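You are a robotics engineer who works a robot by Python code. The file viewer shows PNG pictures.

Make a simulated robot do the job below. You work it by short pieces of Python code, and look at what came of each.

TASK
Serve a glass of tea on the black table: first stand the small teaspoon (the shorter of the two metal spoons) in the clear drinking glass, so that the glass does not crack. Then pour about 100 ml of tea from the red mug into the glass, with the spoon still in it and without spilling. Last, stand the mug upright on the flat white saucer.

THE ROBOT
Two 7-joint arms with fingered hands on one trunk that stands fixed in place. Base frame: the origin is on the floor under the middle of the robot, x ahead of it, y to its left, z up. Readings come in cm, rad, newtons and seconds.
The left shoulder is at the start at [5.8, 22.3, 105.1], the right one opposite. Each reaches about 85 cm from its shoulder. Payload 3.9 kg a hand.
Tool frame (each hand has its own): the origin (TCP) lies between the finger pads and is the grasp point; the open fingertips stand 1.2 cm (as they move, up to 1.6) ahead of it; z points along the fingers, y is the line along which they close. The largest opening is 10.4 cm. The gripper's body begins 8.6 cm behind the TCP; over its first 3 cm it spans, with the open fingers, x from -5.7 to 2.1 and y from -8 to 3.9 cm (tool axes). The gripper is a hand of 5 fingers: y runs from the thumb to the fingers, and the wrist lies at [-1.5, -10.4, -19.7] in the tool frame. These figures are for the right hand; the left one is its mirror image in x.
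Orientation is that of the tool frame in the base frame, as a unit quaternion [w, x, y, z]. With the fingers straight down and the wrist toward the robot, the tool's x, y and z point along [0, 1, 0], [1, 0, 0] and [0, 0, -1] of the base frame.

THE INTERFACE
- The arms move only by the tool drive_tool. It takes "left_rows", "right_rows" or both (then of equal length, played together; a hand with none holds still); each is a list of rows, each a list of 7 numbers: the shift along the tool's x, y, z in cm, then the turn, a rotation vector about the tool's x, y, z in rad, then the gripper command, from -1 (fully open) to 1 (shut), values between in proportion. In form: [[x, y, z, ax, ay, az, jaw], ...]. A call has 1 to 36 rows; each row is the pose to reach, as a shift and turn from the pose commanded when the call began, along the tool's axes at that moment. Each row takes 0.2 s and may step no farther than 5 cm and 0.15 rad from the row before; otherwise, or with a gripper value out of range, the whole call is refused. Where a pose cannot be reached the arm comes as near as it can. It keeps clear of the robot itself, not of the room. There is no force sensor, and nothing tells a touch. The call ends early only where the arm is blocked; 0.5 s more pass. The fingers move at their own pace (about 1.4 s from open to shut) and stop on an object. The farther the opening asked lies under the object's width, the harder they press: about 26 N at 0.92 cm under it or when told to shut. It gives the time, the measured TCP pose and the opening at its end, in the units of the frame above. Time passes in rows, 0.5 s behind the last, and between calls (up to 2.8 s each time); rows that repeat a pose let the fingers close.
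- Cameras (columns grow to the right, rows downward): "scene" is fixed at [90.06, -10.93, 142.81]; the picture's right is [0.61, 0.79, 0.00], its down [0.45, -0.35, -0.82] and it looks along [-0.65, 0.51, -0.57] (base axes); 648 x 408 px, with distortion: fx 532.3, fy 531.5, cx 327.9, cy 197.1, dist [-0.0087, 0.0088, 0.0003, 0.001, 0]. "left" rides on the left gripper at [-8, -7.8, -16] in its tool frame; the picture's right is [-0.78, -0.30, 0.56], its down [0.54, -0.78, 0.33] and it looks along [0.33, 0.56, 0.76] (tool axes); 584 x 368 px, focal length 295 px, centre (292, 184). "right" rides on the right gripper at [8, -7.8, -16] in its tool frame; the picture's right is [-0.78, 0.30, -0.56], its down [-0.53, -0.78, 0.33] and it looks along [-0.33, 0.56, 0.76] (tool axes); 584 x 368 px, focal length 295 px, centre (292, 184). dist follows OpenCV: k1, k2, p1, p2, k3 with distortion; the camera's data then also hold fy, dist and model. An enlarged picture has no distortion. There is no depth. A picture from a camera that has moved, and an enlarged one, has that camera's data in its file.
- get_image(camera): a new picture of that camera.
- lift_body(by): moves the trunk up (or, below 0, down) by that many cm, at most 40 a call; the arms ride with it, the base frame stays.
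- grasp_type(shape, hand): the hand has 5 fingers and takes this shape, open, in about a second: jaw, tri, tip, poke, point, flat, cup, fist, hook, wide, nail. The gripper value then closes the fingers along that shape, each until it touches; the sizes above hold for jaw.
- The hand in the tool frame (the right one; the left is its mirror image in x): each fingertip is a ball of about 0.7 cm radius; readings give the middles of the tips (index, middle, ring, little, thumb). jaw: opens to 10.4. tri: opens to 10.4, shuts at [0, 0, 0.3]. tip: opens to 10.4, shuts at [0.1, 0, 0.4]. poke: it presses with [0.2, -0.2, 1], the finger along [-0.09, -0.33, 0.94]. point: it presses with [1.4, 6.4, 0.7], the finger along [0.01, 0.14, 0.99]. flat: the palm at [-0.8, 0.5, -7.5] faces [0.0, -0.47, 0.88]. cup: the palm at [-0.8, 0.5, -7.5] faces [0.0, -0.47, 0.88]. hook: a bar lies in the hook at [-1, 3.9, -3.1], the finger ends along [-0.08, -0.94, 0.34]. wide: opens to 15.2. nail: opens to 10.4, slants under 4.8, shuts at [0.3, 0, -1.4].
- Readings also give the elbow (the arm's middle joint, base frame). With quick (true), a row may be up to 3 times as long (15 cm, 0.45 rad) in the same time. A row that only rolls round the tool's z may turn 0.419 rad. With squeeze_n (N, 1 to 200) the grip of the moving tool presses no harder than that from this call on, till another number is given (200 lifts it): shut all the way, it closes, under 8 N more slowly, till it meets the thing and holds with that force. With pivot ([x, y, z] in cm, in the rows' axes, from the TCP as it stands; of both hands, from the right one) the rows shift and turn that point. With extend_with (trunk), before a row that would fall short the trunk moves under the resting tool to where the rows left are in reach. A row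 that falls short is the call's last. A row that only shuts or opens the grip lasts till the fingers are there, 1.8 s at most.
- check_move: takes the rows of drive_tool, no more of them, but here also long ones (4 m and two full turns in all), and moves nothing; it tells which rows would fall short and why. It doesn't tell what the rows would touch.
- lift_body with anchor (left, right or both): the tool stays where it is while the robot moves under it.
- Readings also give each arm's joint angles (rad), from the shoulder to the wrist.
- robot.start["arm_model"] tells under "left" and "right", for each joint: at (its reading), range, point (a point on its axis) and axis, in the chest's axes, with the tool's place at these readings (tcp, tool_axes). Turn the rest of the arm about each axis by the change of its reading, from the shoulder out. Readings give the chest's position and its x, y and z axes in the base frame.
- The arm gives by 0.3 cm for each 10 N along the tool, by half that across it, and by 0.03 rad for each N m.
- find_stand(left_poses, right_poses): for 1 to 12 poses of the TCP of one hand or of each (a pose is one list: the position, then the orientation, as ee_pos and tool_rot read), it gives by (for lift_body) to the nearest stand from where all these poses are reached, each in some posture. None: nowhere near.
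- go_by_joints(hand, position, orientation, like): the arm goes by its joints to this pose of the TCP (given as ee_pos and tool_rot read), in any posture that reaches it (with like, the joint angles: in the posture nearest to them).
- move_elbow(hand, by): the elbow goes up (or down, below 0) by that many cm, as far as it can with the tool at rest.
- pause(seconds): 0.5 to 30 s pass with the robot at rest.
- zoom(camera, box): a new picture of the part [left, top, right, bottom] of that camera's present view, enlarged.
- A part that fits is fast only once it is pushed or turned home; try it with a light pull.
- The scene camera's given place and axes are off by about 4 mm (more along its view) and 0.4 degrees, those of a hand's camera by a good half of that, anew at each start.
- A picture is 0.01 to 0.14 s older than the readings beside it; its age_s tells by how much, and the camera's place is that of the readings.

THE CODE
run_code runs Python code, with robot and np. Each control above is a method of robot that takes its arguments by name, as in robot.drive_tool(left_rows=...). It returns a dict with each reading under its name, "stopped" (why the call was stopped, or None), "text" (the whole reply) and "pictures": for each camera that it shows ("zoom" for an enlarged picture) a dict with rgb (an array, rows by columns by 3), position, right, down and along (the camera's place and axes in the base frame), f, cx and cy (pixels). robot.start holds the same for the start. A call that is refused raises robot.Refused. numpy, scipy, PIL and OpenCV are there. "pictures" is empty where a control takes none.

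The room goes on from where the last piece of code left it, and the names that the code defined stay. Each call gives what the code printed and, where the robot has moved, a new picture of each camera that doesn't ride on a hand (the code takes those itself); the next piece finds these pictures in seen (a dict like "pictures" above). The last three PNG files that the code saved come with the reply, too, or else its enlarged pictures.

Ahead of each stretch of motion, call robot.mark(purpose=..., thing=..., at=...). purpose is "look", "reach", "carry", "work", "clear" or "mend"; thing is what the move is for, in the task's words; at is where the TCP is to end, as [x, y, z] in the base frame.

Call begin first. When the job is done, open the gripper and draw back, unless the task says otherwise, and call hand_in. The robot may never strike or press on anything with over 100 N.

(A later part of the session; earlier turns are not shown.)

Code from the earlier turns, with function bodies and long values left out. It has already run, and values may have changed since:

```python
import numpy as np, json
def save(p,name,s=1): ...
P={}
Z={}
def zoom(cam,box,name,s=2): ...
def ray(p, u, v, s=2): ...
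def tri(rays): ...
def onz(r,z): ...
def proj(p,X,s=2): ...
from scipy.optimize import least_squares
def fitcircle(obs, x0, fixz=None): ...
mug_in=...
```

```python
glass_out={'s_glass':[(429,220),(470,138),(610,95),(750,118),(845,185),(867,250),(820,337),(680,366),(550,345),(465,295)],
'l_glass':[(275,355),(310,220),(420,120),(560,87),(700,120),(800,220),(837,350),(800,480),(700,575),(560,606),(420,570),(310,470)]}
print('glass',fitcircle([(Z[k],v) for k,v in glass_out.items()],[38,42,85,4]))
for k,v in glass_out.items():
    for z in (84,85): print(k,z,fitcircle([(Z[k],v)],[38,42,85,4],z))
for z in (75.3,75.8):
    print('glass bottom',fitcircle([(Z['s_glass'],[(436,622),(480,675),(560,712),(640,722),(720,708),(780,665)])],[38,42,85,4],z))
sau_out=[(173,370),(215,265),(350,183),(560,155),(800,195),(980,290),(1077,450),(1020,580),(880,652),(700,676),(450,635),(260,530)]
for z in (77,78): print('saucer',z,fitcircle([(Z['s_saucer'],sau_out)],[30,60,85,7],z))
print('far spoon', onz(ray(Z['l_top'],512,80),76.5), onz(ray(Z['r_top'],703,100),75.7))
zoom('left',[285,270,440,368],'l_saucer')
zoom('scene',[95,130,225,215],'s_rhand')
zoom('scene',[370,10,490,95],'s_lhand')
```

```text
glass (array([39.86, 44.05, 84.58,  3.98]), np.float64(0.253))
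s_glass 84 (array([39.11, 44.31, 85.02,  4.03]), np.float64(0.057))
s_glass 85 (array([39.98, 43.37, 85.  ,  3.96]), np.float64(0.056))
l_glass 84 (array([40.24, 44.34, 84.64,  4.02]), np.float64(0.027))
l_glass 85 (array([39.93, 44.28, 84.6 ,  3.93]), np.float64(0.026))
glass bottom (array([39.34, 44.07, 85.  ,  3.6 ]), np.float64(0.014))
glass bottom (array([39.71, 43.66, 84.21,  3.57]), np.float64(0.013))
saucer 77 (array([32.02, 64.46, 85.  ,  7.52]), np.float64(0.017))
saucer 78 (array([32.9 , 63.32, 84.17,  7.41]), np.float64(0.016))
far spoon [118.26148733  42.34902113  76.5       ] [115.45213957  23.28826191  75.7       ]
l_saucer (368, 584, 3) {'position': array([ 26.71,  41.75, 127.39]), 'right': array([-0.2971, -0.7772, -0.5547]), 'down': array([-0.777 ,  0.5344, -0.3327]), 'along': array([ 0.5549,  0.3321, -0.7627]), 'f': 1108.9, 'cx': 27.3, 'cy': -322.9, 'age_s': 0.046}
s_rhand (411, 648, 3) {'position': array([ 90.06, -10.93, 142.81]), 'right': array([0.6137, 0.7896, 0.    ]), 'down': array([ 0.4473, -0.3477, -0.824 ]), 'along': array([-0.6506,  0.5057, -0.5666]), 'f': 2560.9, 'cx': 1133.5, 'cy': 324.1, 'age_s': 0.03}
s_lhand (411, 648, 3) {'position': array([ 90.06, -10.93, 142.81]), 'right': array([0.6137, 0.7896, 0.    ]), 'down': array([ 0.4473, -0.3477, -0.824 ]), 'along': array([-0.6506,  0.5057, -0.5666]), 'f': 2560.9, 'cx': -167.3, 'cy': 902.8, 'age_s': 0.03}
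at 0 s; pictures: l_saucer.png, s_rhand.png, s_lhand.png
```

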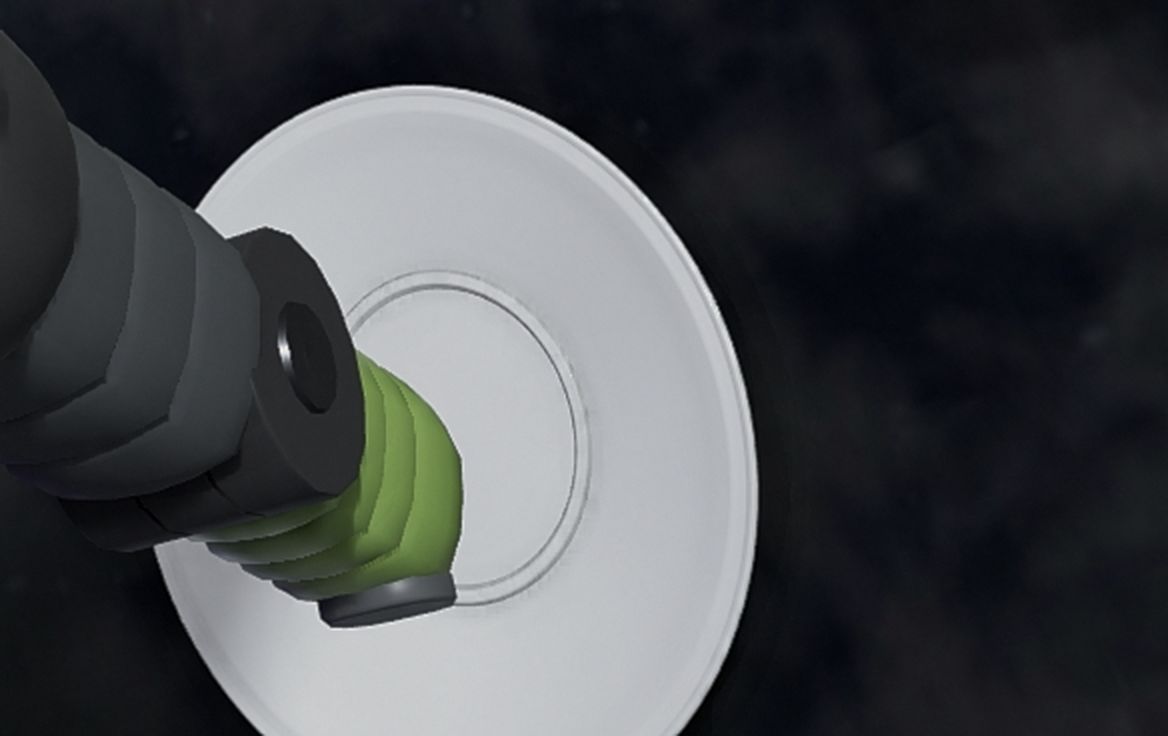

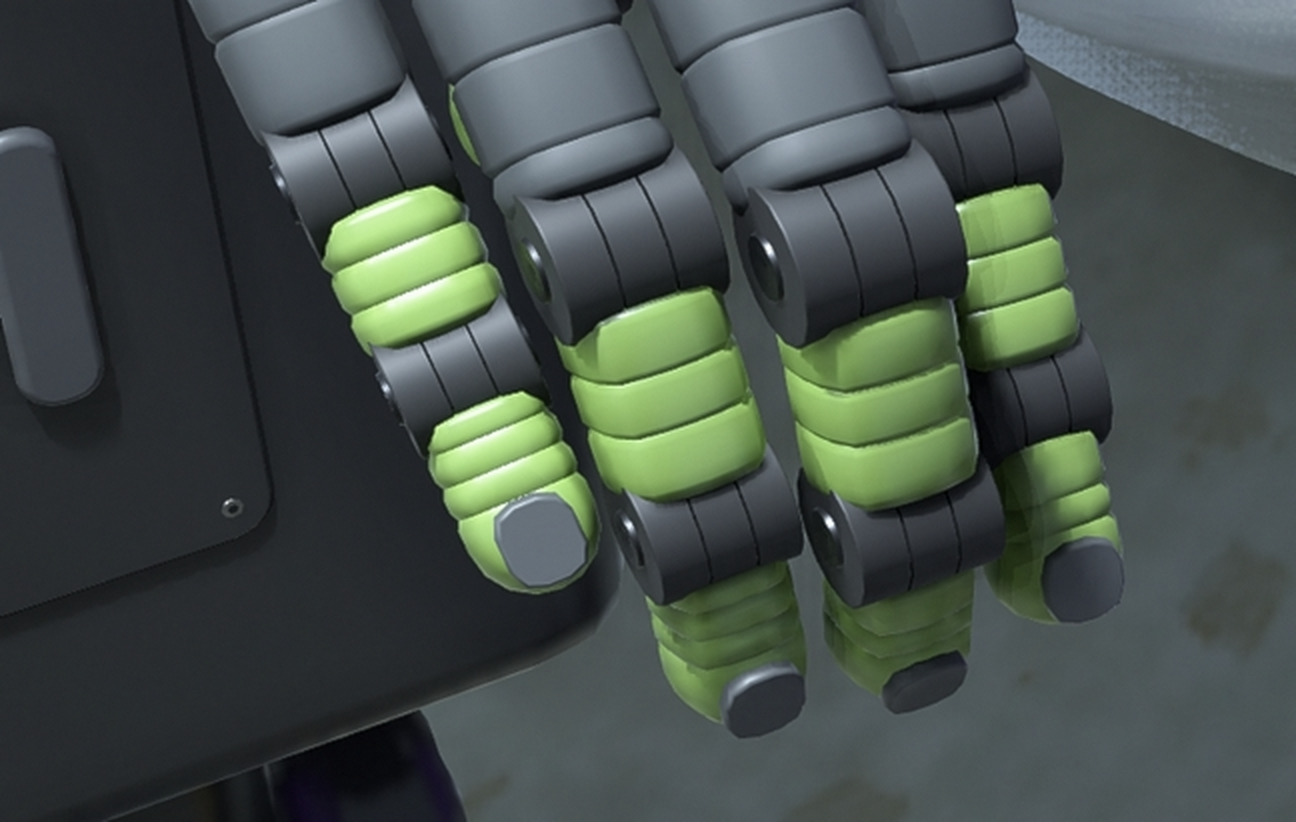

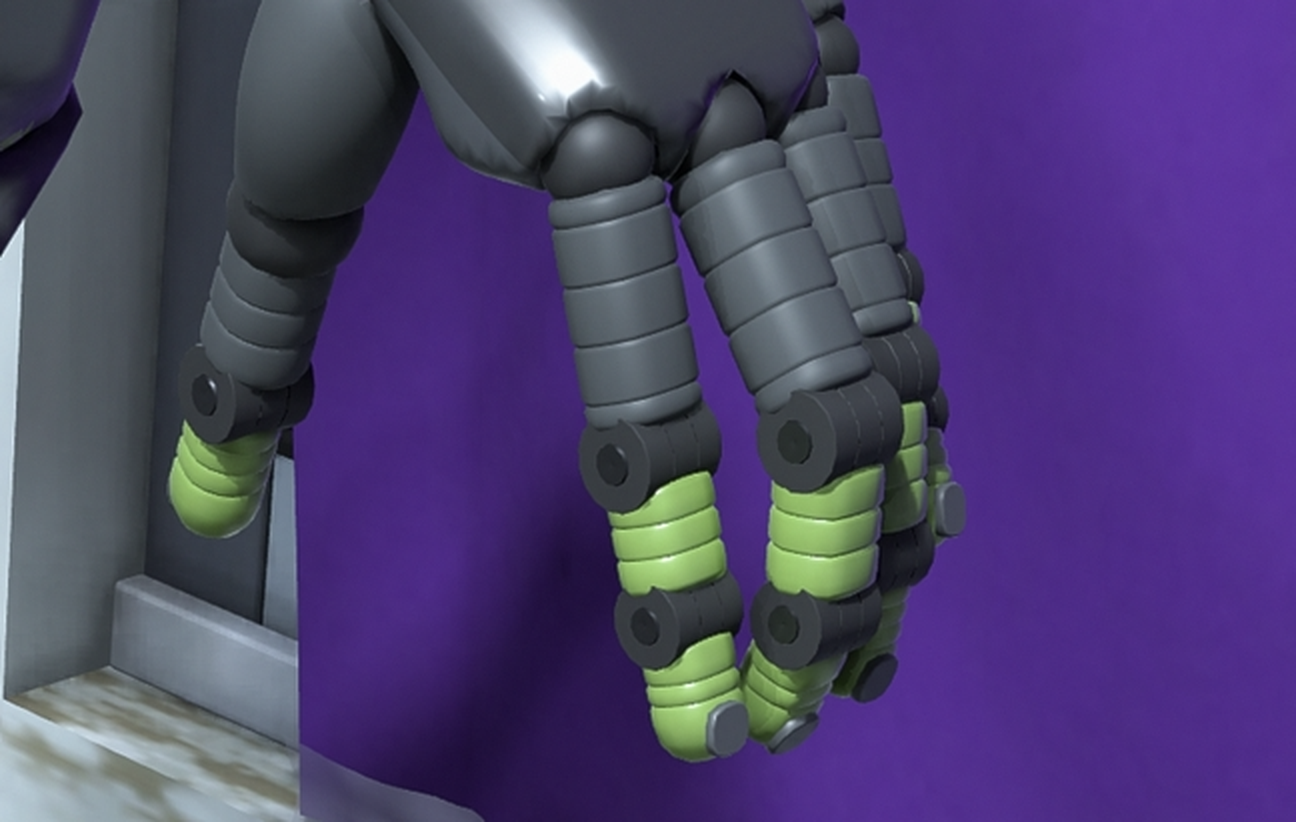

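```python
S=P['scene'];L=P['left'];Rr=P['right']
print('leaf tip',tri([ray(S,1050,540),ray(L,639,298)]))
print('leaf2',tri([ray(S,1134,627),ray(L,635,160)]))
print('plant base',tri([ray(S,1232,700),ray(L,592,170)]))
print('green cup',tri([ray(S,1186,537),ray(L,530,395)]))
for n,uv in dict(corner=(422,510),wallcorner=(852,312),wall2=(1100,452),wall3=(1290,548),edge=(690,800),shelf1=(515,328),shelf2=(712,248),shelf3=(610,412)).items():
    print(n,onz(ray(S,*uv),75.5).round(1))
for uv in [(437,590),(490,450),(555,720)]: print('wall L',onz(ray(L,*uv),75.5).round(1))
print('handle top attach',tri([ray(Z['r_mug'],738,455),ray(Z['s_mug2'],530,425)]))
lsau=[(200,205),(290,120),(415,85),(560,125),(680,240),(745,400),(758,500),(735,640),(680,733),(235,733),(160,555)]
print('saucer',fitcircle([(Z['s_saucer'],sau_out),(Z['l_saucer'],lsau)],[32,64,77,7.5]))
# tea level
tea={'r_mug':[(335,355),(400,292),(500,266),(600,284),(680,335),(725,395)],'l_mug':[(335,408),(400,340),(480,295),(560,279),(620,288),(665,308)],'s_mug2':[(530,342),(580,313),(650,303),(720,315),(790,352),(832,395)]}
for k in tea:
    c,_=fitcircle([(Z[k],mug_in[k])],[58,28,85,4],85)
    for z in (80,80.5,81):
        print(k,z,[round(float(np.hypot(*(onz(ray(Z[k],u,v),z)[:2]-c[:2]))),2) for u,v in tea[k]])
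zoom('scene',[240,90,440,220],'s_shelf')
zoom('scene',[500,220,648,408],'s_plant')
```

```text
leaf tip (array([59.76, 52.14, 85.87]), array([0.15, 0.15]))
leaf2 (array([70.33, 45.67, 89.36]), array([0.38, 0.38]))
plant base (array([76.83, 49.84, 85.64]), array([1.14, 1.14]))
green cup (array([63.11, 70.14, 78.68]), array([0.25, 0.25]))
corner [14.5 19.3 75.5]
wallcorner [13.5 79.8 75.5]
wall2 [49.3 78.9 75.5]
wall3 [68.4 79.9 75.5]
edge [54.9 19.5 75.5]
shelf1 [-9.2 44.3 75.5]
shelf2 [-10.9  77.5  75.5]
shelf3 [12.4 43.1 75.5]
wall L [50.  92.  75.5]
wall L [62.3 79.9 75.5]
wall L [32.6 80.  75.5]
handle top attach (array([57.32, 23.41, 84.01]), array([0.05, 0.05]))
saucer (array([32.63, 64.3 , 77.45,  7.45]), np.float64(0.296))
r_mug 80 [3.32, 3.29, 3.35, 3.33, 3.28, 3.37]
r_mug 80.5 [3.24, 3.08, 3.07, 3.05, 3.08, 3.27]
r_mug 81 [3.17, 2.88, 2.78, 2.78, 2.89, 3.2]
l_mug 80 [3.34, 3.15, 3.21, 3.28, 3.28, 3.33]
l_mug 80.5 [3.16, 2.82, 2.82, 2.93, 3.01, 3.15]
l_mug 81 [3.01, 2.5, 2.44, 2.59, 2.76, 3.01]
s_mug2 80 [3.35, 3.33, 3.26, 3.22, 3.21, 3.25]
s_mug2 80.5 [3.12, 2.99, 2.84, 2.8, 2.87, 3.03]
s_mug2 81 [2.93, 2.67, 2.43, 2.38, 2.56, 2.86]
s_shelf (411, 648, 3) {'position': array([ 90.06, -10.93, 142.81]), 'right': array([0.6137, 0.7896, 0.    ]), 'down': array([ 0.4473, -0.3477, -0.824 ]), 'along': array([-0.6506,  0.5057, -0.5666]), 'f': 1677.2, 'cx': 286.0, 'cy': 338.3, 'age_s': 0.03}
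s_plant (411, 648, 3) {'position': array([ 90.06, -10.93, 142.81]), 'right': array([0.6137, 0.7896, 0.    ]), 'down': array([ 0.4473, -0.3477, -0.824 ]), 'along': array([-0.6506,  0.5057, -0.5666]), 'f': 1160.0, 'cx': -88.1, 'cy': -50.0, 'age_s': 0.03}
at 0 s; pictures: s_shelf.png, s_plant.png
```

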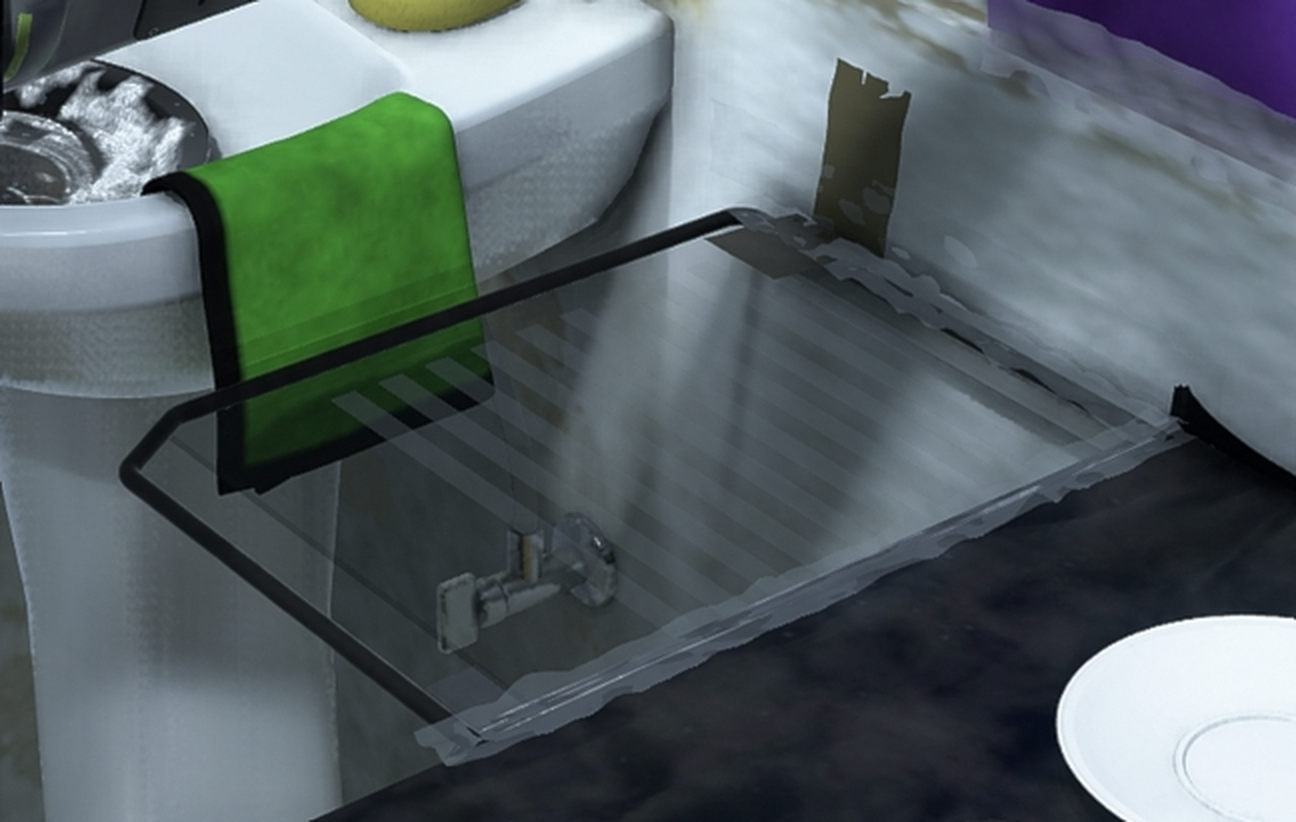

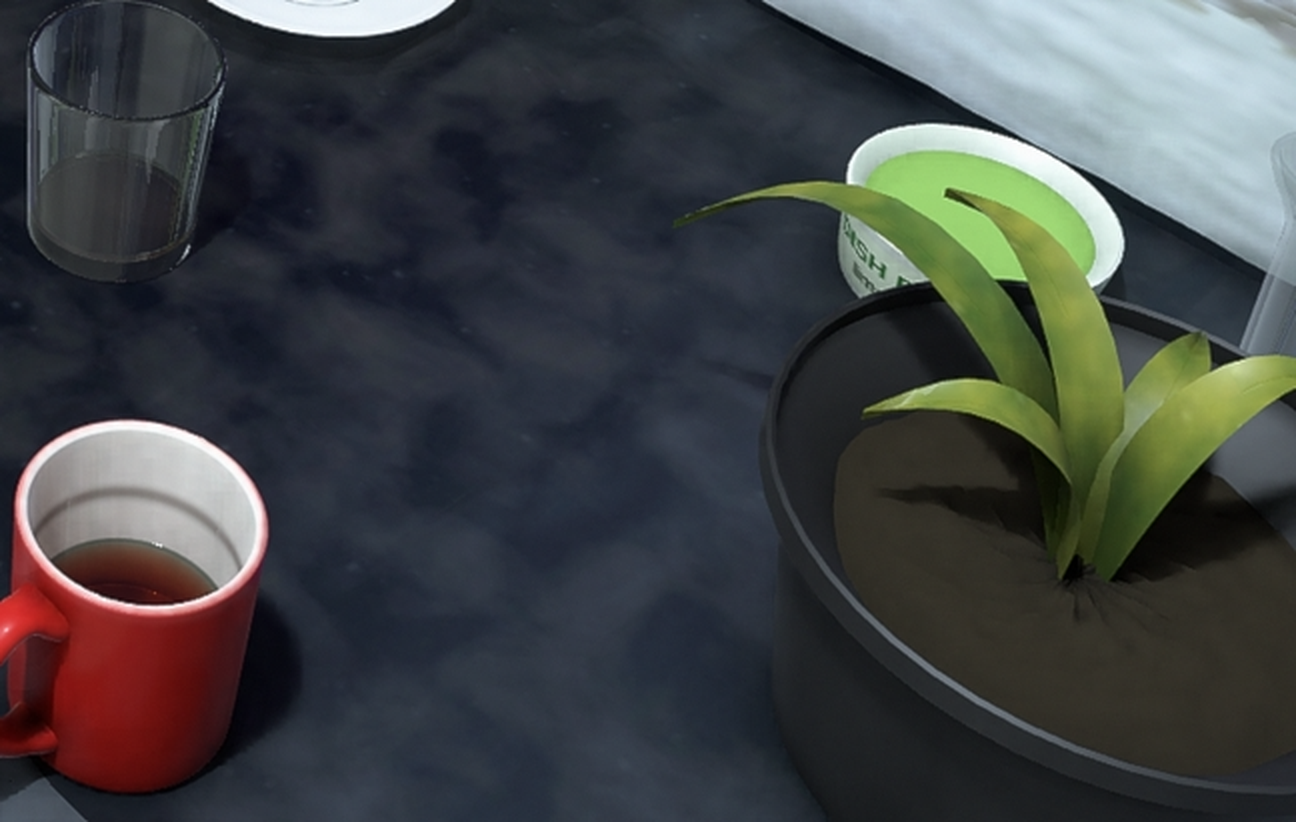

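```python
from scipy.spatial.transform import Rotation as Rot, Slerp
def q2R(q): return Rot.from_quat([q[1],q[2],q[3],q[0]])
def R2q(R):
    q=R.as_quat(); return [float(q[3]),float(q[0]),float(q[1]),float(q[2])]
def RM(x=None,y=None,z=None):
    if x is None: x=np.cross(y,z)
    if y is None: y=np.cross(z,x)
    if z is None: z=np.cross(x,y)
    return Rot.from_matrix(np.array([x,y,z],float).T)
Rz=lambda d: Rot.from_euler('z',d,degrees=True)
Ry=lambda d: Rot.from_euler('y',d,degrees=True)
Rx=lambda d: Rot.from_euler('x',d,degrees=True)
AM=robot.start['arm_model']['left']
st=dict(robot.start)
def chest(s): return np.array(s['chest position']),np.array(s['chest axes']).T
def fk(q,s=None):
    s=s or st
    Rm=np.eye(3);t=np.zeros(3);pts=[]
    for i in range(7):
        p=np.array(AM['point'][i]);a=np.array(AM['axis'][i]);a=a/np.linalg.norm(a)
        pts.append(Rm@p+t)
        Ri=Rot.from_rotvec(a*(q[i]-AM['at'][i])).as_matrix()
        t=t+Rm@(p-Ri@p);Rm=Rm@Ri
    c,C=chest(s)
    return c+C@(Rm@np.array(AM['tcp'])+t),Rot.from_matrix(C@Rm@np.array(AM['tool_axes']).T),[c+C@p for p in pts]
p,R,pts=fk(st['left_joint angles']);print(p,R2q(R),np.round(pts,1))
lo,hi=np.array(AM['range']).T
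def ik(p,R,q0,w=0.02,s=None):
    q0=np.array(q0)
    def res(q):
        pp,RR,_=fk(q,s)
        return np.r_[pp-p,30*(RR*R.inv()).as_rotvec(),w*(q-q0)]
    r=least_squares(res,np.clip(q0,lo+.06,hi-.06),bounds=(lo+.05,hi-.05))
    return r.x,np.linalg.norm(r.fun[:6])
def rel(p0,R0,p,R,j):
    return [*map(float,R0.inv().apply(np.array(p)-p0)),*map(float,(R0.inv()*R).as_rotvec()),float(j)]
p0=np.array(st['left_ee_pos']);R0=q2R(st['left_tool_rot'])
R_sp=Rz(-4.7)*RM(x=[1,0,0],z=[0,0,-1])
def R_side(az,pitch,up):  # up: index side up (True) or down
    return Rz(az)*Ry(pitch)*RM(x=[0,0,-1 if up else 1],z=[1,0,0])
def track(seq,q,n=8):
    pa,Ra,_=fk(q)
    for name,pb,Rb in seq:
        sl=Slerp([0,1],Rot.concatenate([Ra,Rb]));e=0
        for t in np.linspace(0,1,n+1)[1:]:
            q,err=ik(pa+(np.array(pb)-pa)*t,sl(t),q);e=max(e,err)
        _,_,pts=fk(q)
        print(name,q.round(2),'err',round(e,2),'elbow',pts[3].round(0),'wrist',pts[5].round(0))
        pa,Ra=np.array(pb,float),Rb
    return q
seq=[('above',[49,23,86],R_sp),('spoon',[49,23,76],R_sp),('lift',[49,23,90],R_sp),('overglass',[41,44,99],R_side(0,20,False)),('in',[41,44,87],R_side(0,20,False))]
q=track(seq,np.array(st['left_joint angles']))
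```

```text
[ 34.1835357   49.48285718 111.61096269] [-0.00033958308973863397, 0.7074522968819893, 0.7067593551482397, 0.001531740894358679] [[  5.7  15.3 104.9]
 [  5.7  22.2 104.9]
 [  5.7  32.1 104.9]
 [  6.9  55.  106.5]
 [ 12.4  55.  114.7]
 [ 23.7  50.9 131.3]
 [ 27.   50.9 126.9]]
above [-0.96  2.23  0.95  1.59  2.49 -1.08 -1.34] err 0.0 elbow [ 25.  47. 113.] wrist [ 51.  33. 106.]
spoon [-1.1   2.3   0.8   1.55  2.58 -0.88 -1.54] err 0.0 elbow [ 28.  46. 110.] wrist [51. 33. 96.]
lift [-0.8   2.27  0.82  1.58  2.61 -1.11 -1.37] err 0.0 elbow [ 25.  46. 116.] wrist [ 51.  33. 110.]
overglass [-0.34  0.98  1.08  2.03  2.07 -1.16 -2.01] err 0.0 elbow [-2. 50. 90.] wrist [ 23.  54. 107.]
in [-0.35  0.77  0.86  1.99  2.   -1.11 -2.31] err 0.0 elbow [-4. 46. 85.] wrist [23. 54. 95.]
at 0 s; pictures: none, as the robot has not moved
```

```python
cmd={'p':p0.copy(),'R':R0,'j':-1.0}
def jaw(w,full=10.4): return 1-2*w/full
def path(wps,vmax=4.0,wmax=0.13,ease=True,nmin=2,smooth=0.0):
    # wps: list of (p,R,j); returns list of absolute poses, one per row
    W=[(cmd['p'],cmd['R'],cmd['j'])]+[(np.array(p,float),R,j) for p,R,j in wps]
    T=[0]
    for a,b in zip(W[:-1],W[1:]):
        T.append(T[-1]+max(np.linalg.norm(b[0]-a[0])/vmax,(a[1].inv()*b[1]).magnitude()/wmax,1e-3))
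    T=np.array(T);sl=Slerp(T,Rot.concatenate([w[1] for w in W]))
    PP=np.array([w[0] for w in W]);JJ=np.array([w[2] for w in W])
    n=max(nmin,int(np.ceil(T[-1]+(2 if ease else 0))))
    v=np.ones(n)
    if ease and n>=4: v[0]=v[-1]=0.33;v[1]=v[-2]=0.7
    ts=np.minimum(np.cumsum(v)/v.sum()*T[-1],T[-1])
    out=[]
    for t in ts:
        h=min(smooth,t,T[-1]-t)
        tt=np.clip(t+np.linspace(-h,h,9),0,T[-1])
        p=np.array([np.interp(tt,T,PP[:,k]).mean() for k in range(3)])
        out.append((p,sl(tt).mean(),float(np.interp(t,T,JJ))))
    return out
def rows_of(poses): return [rel(cmd['p'],cmd['R'],*x) for x in poses]
def check(poses):
    r=robot.check_move(left_rows=rows_of(poses));print(r['text'])
def report(r):
    global st
    st=dict(st,**r)
    pm=np.array(r['left_ee_pos']);Rm=q2R(r['left_tool_rot'])
    print('t',r['time_s'],'stopped',r['stopped'],'pos',pm,'err',(pm-cmd['p']).round(2),'roterr',(Rm*cmd['R'].inv()).as_rotvec().round(3),'open',r['left_opening'])
    print(' q',r['left_joint angles'],'elbow',r['left_elbow'],'chest',r.get('chest position'))
    print(' tips',r['left_fingertips'])
def go(poses,**kw):
    r=robot.drive_tool(left_rows=rows_of(poses),**kw)
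    cmd['p'],cmd['R'],cmd['j']=poses[-1]
    report(r)
    if r['stopped']: print(r['text'])
    return r
def pic(cam,name,s=2):
    p=robot.get_image(camera=cam)['pictures'][cam];Z[name]=p;save(p,name+'.png',s);return p
ps=path([([46,27,97],Rz(20)*R_sp,jaw(4)),([49,23,86],R_sp,jaw(2.2))],smooth=2)
print(len(ps));check(ps+[(np.array([49,23,76.]),R_sp,0.6),(np.array([49,23,90.]),R_sp,0.6),(np.array([41,44,99.]),R_side(-20,20,False),0.6),(np.array([41,44,87.]),R_side(-20,20,False),0.6)])
```

```text
16
every row is in reach
left fingertips at the last pose, as now bent (base frame): [[38.9, 38.4, 86.5], [39.5, 38.1, 88.1], [39.7, 38.0, 89.8], [38.6, 38.7, 91.9], [43.1, 49.4, 87.1]]
at 0 s; pictures: scene
```

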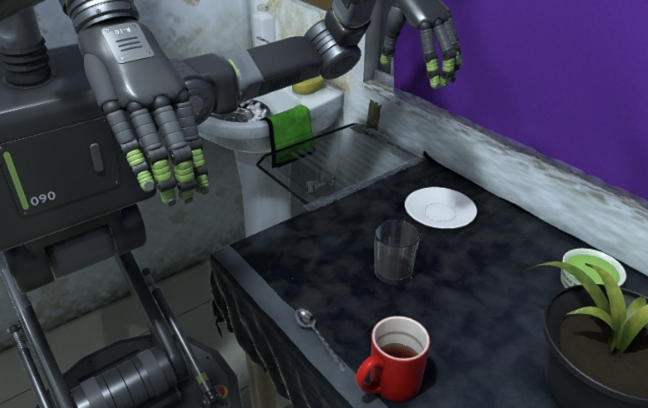

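```python
robot.mark(purpose='reach',thing='small teaspoon',at=[48.8,23,87.5])
r=robot.grasp_type(shape='nail',hand='left');report(r)
ps=path([([46,27,98],Rz(20)*R_sp,jaw(4)),([48.8,23,87.5],R_sp,jaw(2.2))],smooth=2)
r=go(ps)
pic('left','L1');pic('right','R1');zoom('scene',[230,150,470,408],'S1')
```

```text
t 0.9 stopped None pos [ 34.36  49.77 111.47] err [-0.01  0.01  0.01] roterr [-0.001  0.001  0.   ] open 10.29
 q [0.086, 1.567, 1.054, 1.773, 1.637, -1.892, 0.209] elbow [6.79, 55.04, 106.45] chest [1.88, 0.2, 105.54]
 tips [[-0.16, 5.79, 0.34], [0.93, -0.44, -4.22], [2.46, -0.77, -5.04], [3.6, -0.88, -5.43], [0.02, -5.83, 0.19]]
t 5.2 stopped None pos [48.56 22.87 87.66] err [-0.24 -0.13  0.16] roterr [-0.002  0.004  0.002] open 2.24
 q [-0.911, 2.22, 0.937, 1.62, 2.499, -1.094, -1.312] elbow [24.96, 47.67, 113.94] chest [2.07, 0.25, 105.72]
 tips [[-0.18, 1.84, -1.39], [0.87, -0.35, -4.68], [2.54, -0.67, -5.44], [3.59, -0.86, -6.18], [-0.19, -1.89, -1.45]]
S1 (411, 648, 3) {'position': array([ 90.06, -10.93, 142.81]), 'right': array([0.6137, 0.7896, 0.    ]), 'down': array([ 0.4473, -0.3477, -0.824 ]), 'along': array([-0.6506,  0.5057, -0.5666]), 'f': 844.8, 'cx': 289.0, 'cy': 74.9, 'age_s': 0.033}
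at 5 s; pictures: scene, L1.png, R1.png, S1.png
```

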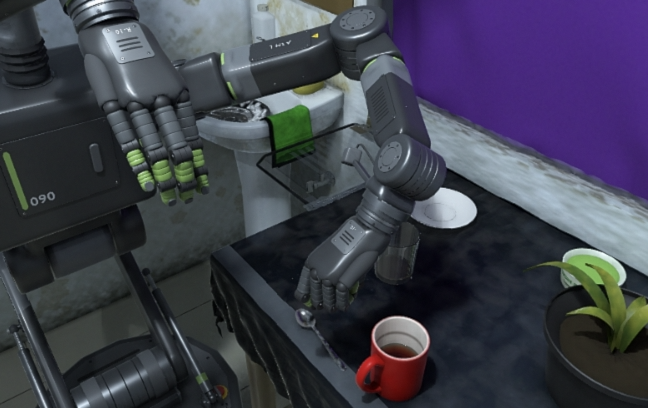

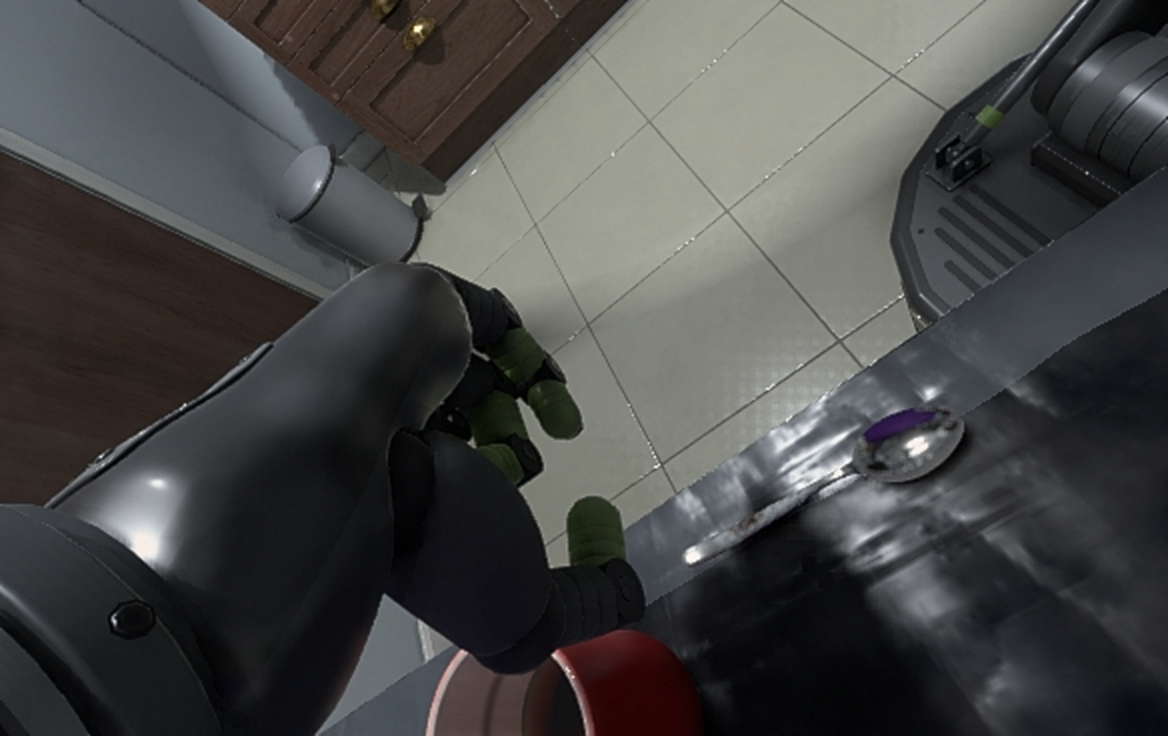

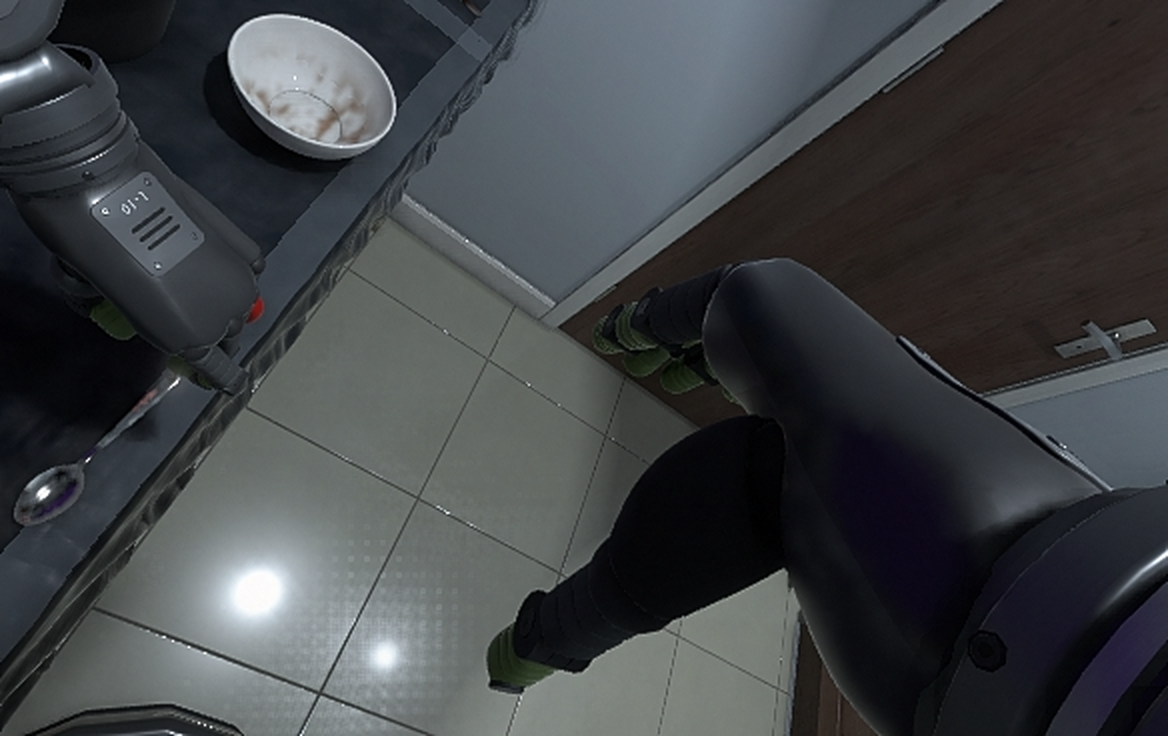

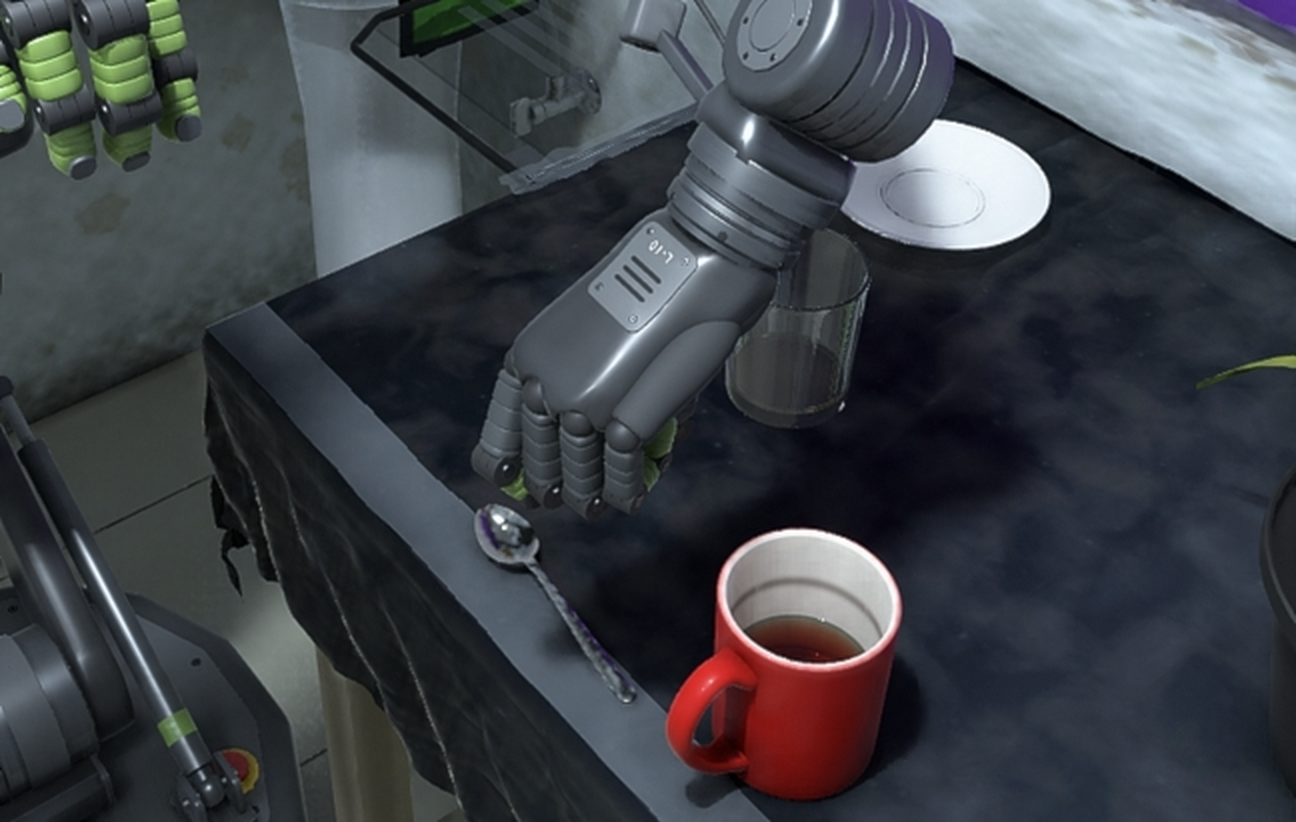

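```python
st1=dict(st)
zoom('left',[330,190,490,291],'L1_spoon')
zoom('left',[215,170,375,290],'L1_tips')
zoom('left',[205,290,365,368],'L1_mug')
```

```text
L1_spoon (368, 584, 3) {'position': array([ 41.25,  31.26, 103.73]), 'right': array([-0.7526,  0.3559, -0.5541]), 'down': array([ 0.5937,  0.7309, -0.3368]), 'along': array([ 0.285 , -0.5824, -0.7613]), 'f': 1075.9, 'cx': -137.9, 'cy': -21.9, 'age_s': 0.048}
L1_tips (368, 584, 3) {'position': array([ 41.25,  31.26, 103.73]), 'right': array([-0.7526,  0.3559, -0.5541]), 'down': array([ 0.5937,  0.7309, -0.3368]), 'along': array([ 0.285 , -0.5824, -0.7613]), 'f': 905.6, 'cx': 282.8, 'cy': 42.9, 'age_s': 0.048}
L1_mug (368, 584, 3) {'position': array([ 41.25,  31.26, 103.73]), 'right': array([-0.7526,  0.3559, -0.5541]), 'down': array([ 0.5937,  0.7309, -0.3368]), 'along': array([ 0.285 , -0.5824, -0.7613]), 'f': 1077.8, 'cx': 317.6, 'cy': -303.6, 'age_s': 0.048}
at 5 s; pictures: L1_spoon.png, L1_tips.png, L1_mug.png
```

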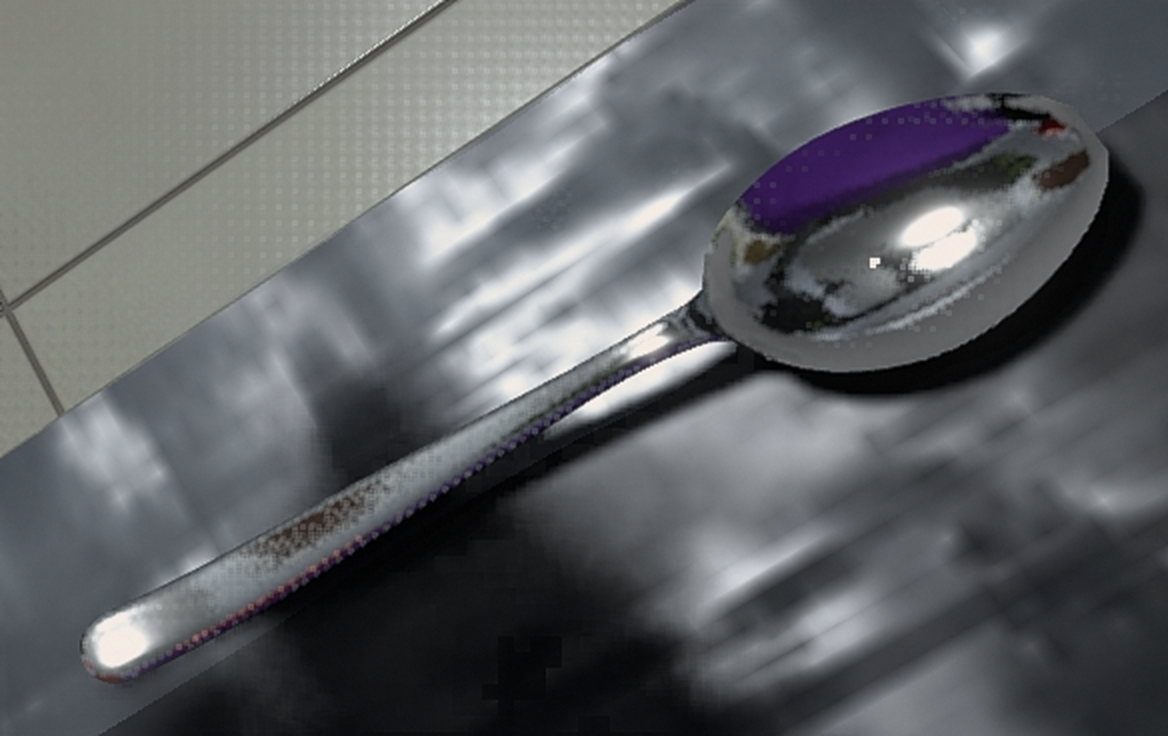

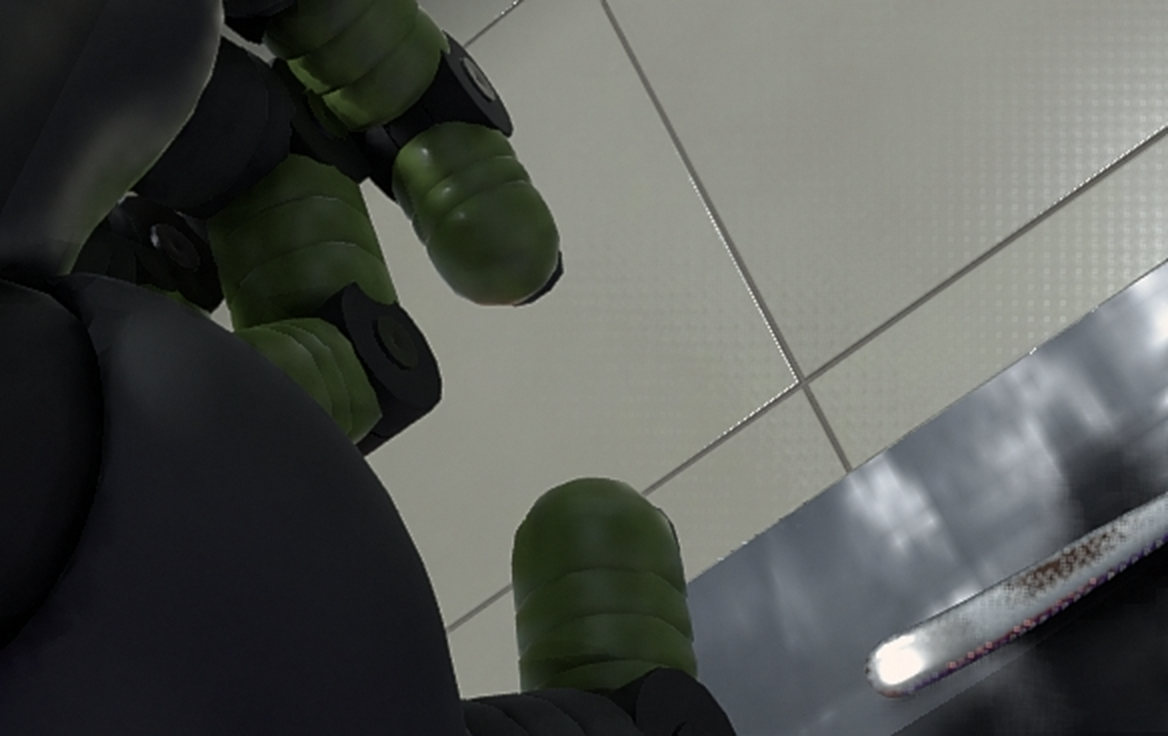

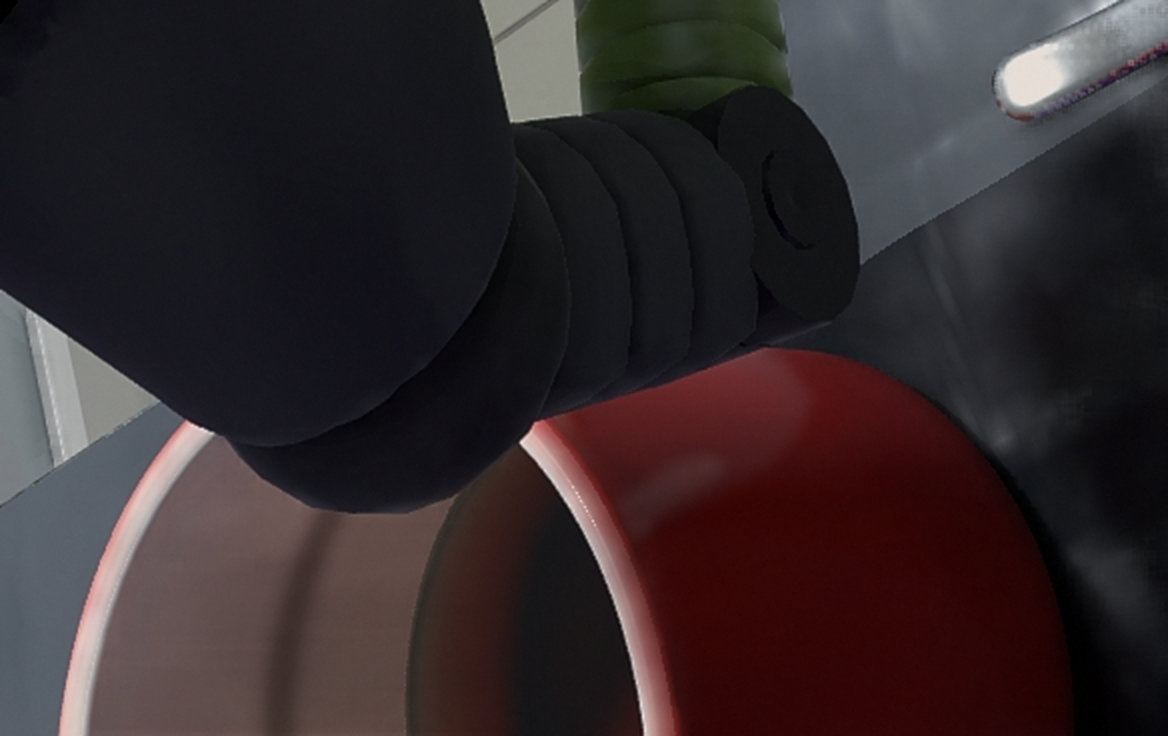

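```python
def tips_base(s,hand='left'):
    return np.array(s[hand+'_ee_pos'])+q2R(s[hand+'_tool_rot']).apply(np.array(s[hand+'_fingertips']))
print(proj(Z['L1_tips'],tips_base(st1)).round(0))
print(proj(Z['s_lhand'],tips_base(robot.start)).round(0))
print(proj(Z['s_rhand'],tips_base(robot.start,'right')).round(0))
print('floor L0',onz(ray(Z['l_spoon'],1155,120),0).round(1))
for uv in [(659,466),(840,340),(728,211),(589,324),(650,122),(893,74),(536,223)]: print('L1',uv,onz(ray(Z['L1'],*uv),0).round(1))
for uv in [(418,498),(488,360),(320,694),(562,574),(606,437)]: print('R',uv,onz(ray(P['right'],*uv),0).round(1))
print('end',tri([ray(Z['L1_spoon'],88,670),ray(Z['l_spoon'],607,114)]))
print('neck',tri([ray(Z['L1_spoon'],712,312),ray(Z['l_spoon'],941,447)]))
print('tip',tri([ray(Z['L1_spoon'],1097,130),ray(Z['l_spoon'],1153,664)]))
zoom('right',[130,165,330,365],'R_floor')
zoom('left',[255,20,465,250],'L1_floor')
```

```text
[[493. 240.]
 [248. 408.]
 [ 54. 516.]
 [-96. 580.]
 [599. 566.]]
[[730. 721.]
 [809. 700.]
 [884. 654.]
 [950. 510.]
 [254. 497.]]
[[1084.  573.]
 [ 948.  647.]
 [ 770.  672.]
 [ 576.  556.]
 [ 574.  135.]]
floor L0 [ 74.4 -17.2   0. ]
L1 (659, 466) [ 74.9 -17.3   0. ]
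L1 (840, 340) [ 33.9 -17.5   0. ]
L1 (728, 211) [ 34.  -57.4   0. ]
L1 (589, 324) [ 74.1 -57.5   0. ]
L1 (650, 122) [ 34.2 -97.4   0. ]
L1 (893, 74) [ -6.2 -58.    0. ]
L1 (536, 223) [ 74.1 -98.2   0. ]
R (418, 498) [ 75.1 -17.7   0. ]
R (488, 360) [115.2 -17.8   0. ]
R (320, 694) [ 34.7 -17.9   0. ]
R (562, 574) [ 75.2 -58.5   0. ]
R (606, 437) [115.2 -58.2   0. ]
end (array([51.74, 23.08, 75.25]), array([0.07, 0.07]))
neck (array([42.22, 24.12, 77.4 ]), array([0.19, 0.19]))
tip (array([37.77, 24.29, 76.65]), array([0.05, 0.05]))
R_floor (368, 584, 3) {'position': array([ 35.67,  13.45, 130.76]), 'right': array([ 0.299 , -0.7739,  0.5583]), 'down': array([-0.7776, -0.5368, -0.3274]), 'along': array([ 0.553 , -0.3363, -0.7623]), 'f': 543.3, 'cx': 406.1, 'cy': 35.0, 'age_s': 0.024}
L1_floor (368, 584, 3) {'position': array([ 41.25,  31.26, 103.73]), 'right': array([-0.7526,  0.3559, -0.5541]), 'down': array([ 0.5937,  0.7309, -0.3368]), 'along': array([ 0.285 , -0.5824, -0.7613]), 'f': 472.5, 'cx': 183.2, 'cy': 262.4, 'age_s': 0.048}
at 5 s; pictures: R_floor.png, L1_floor.png
```

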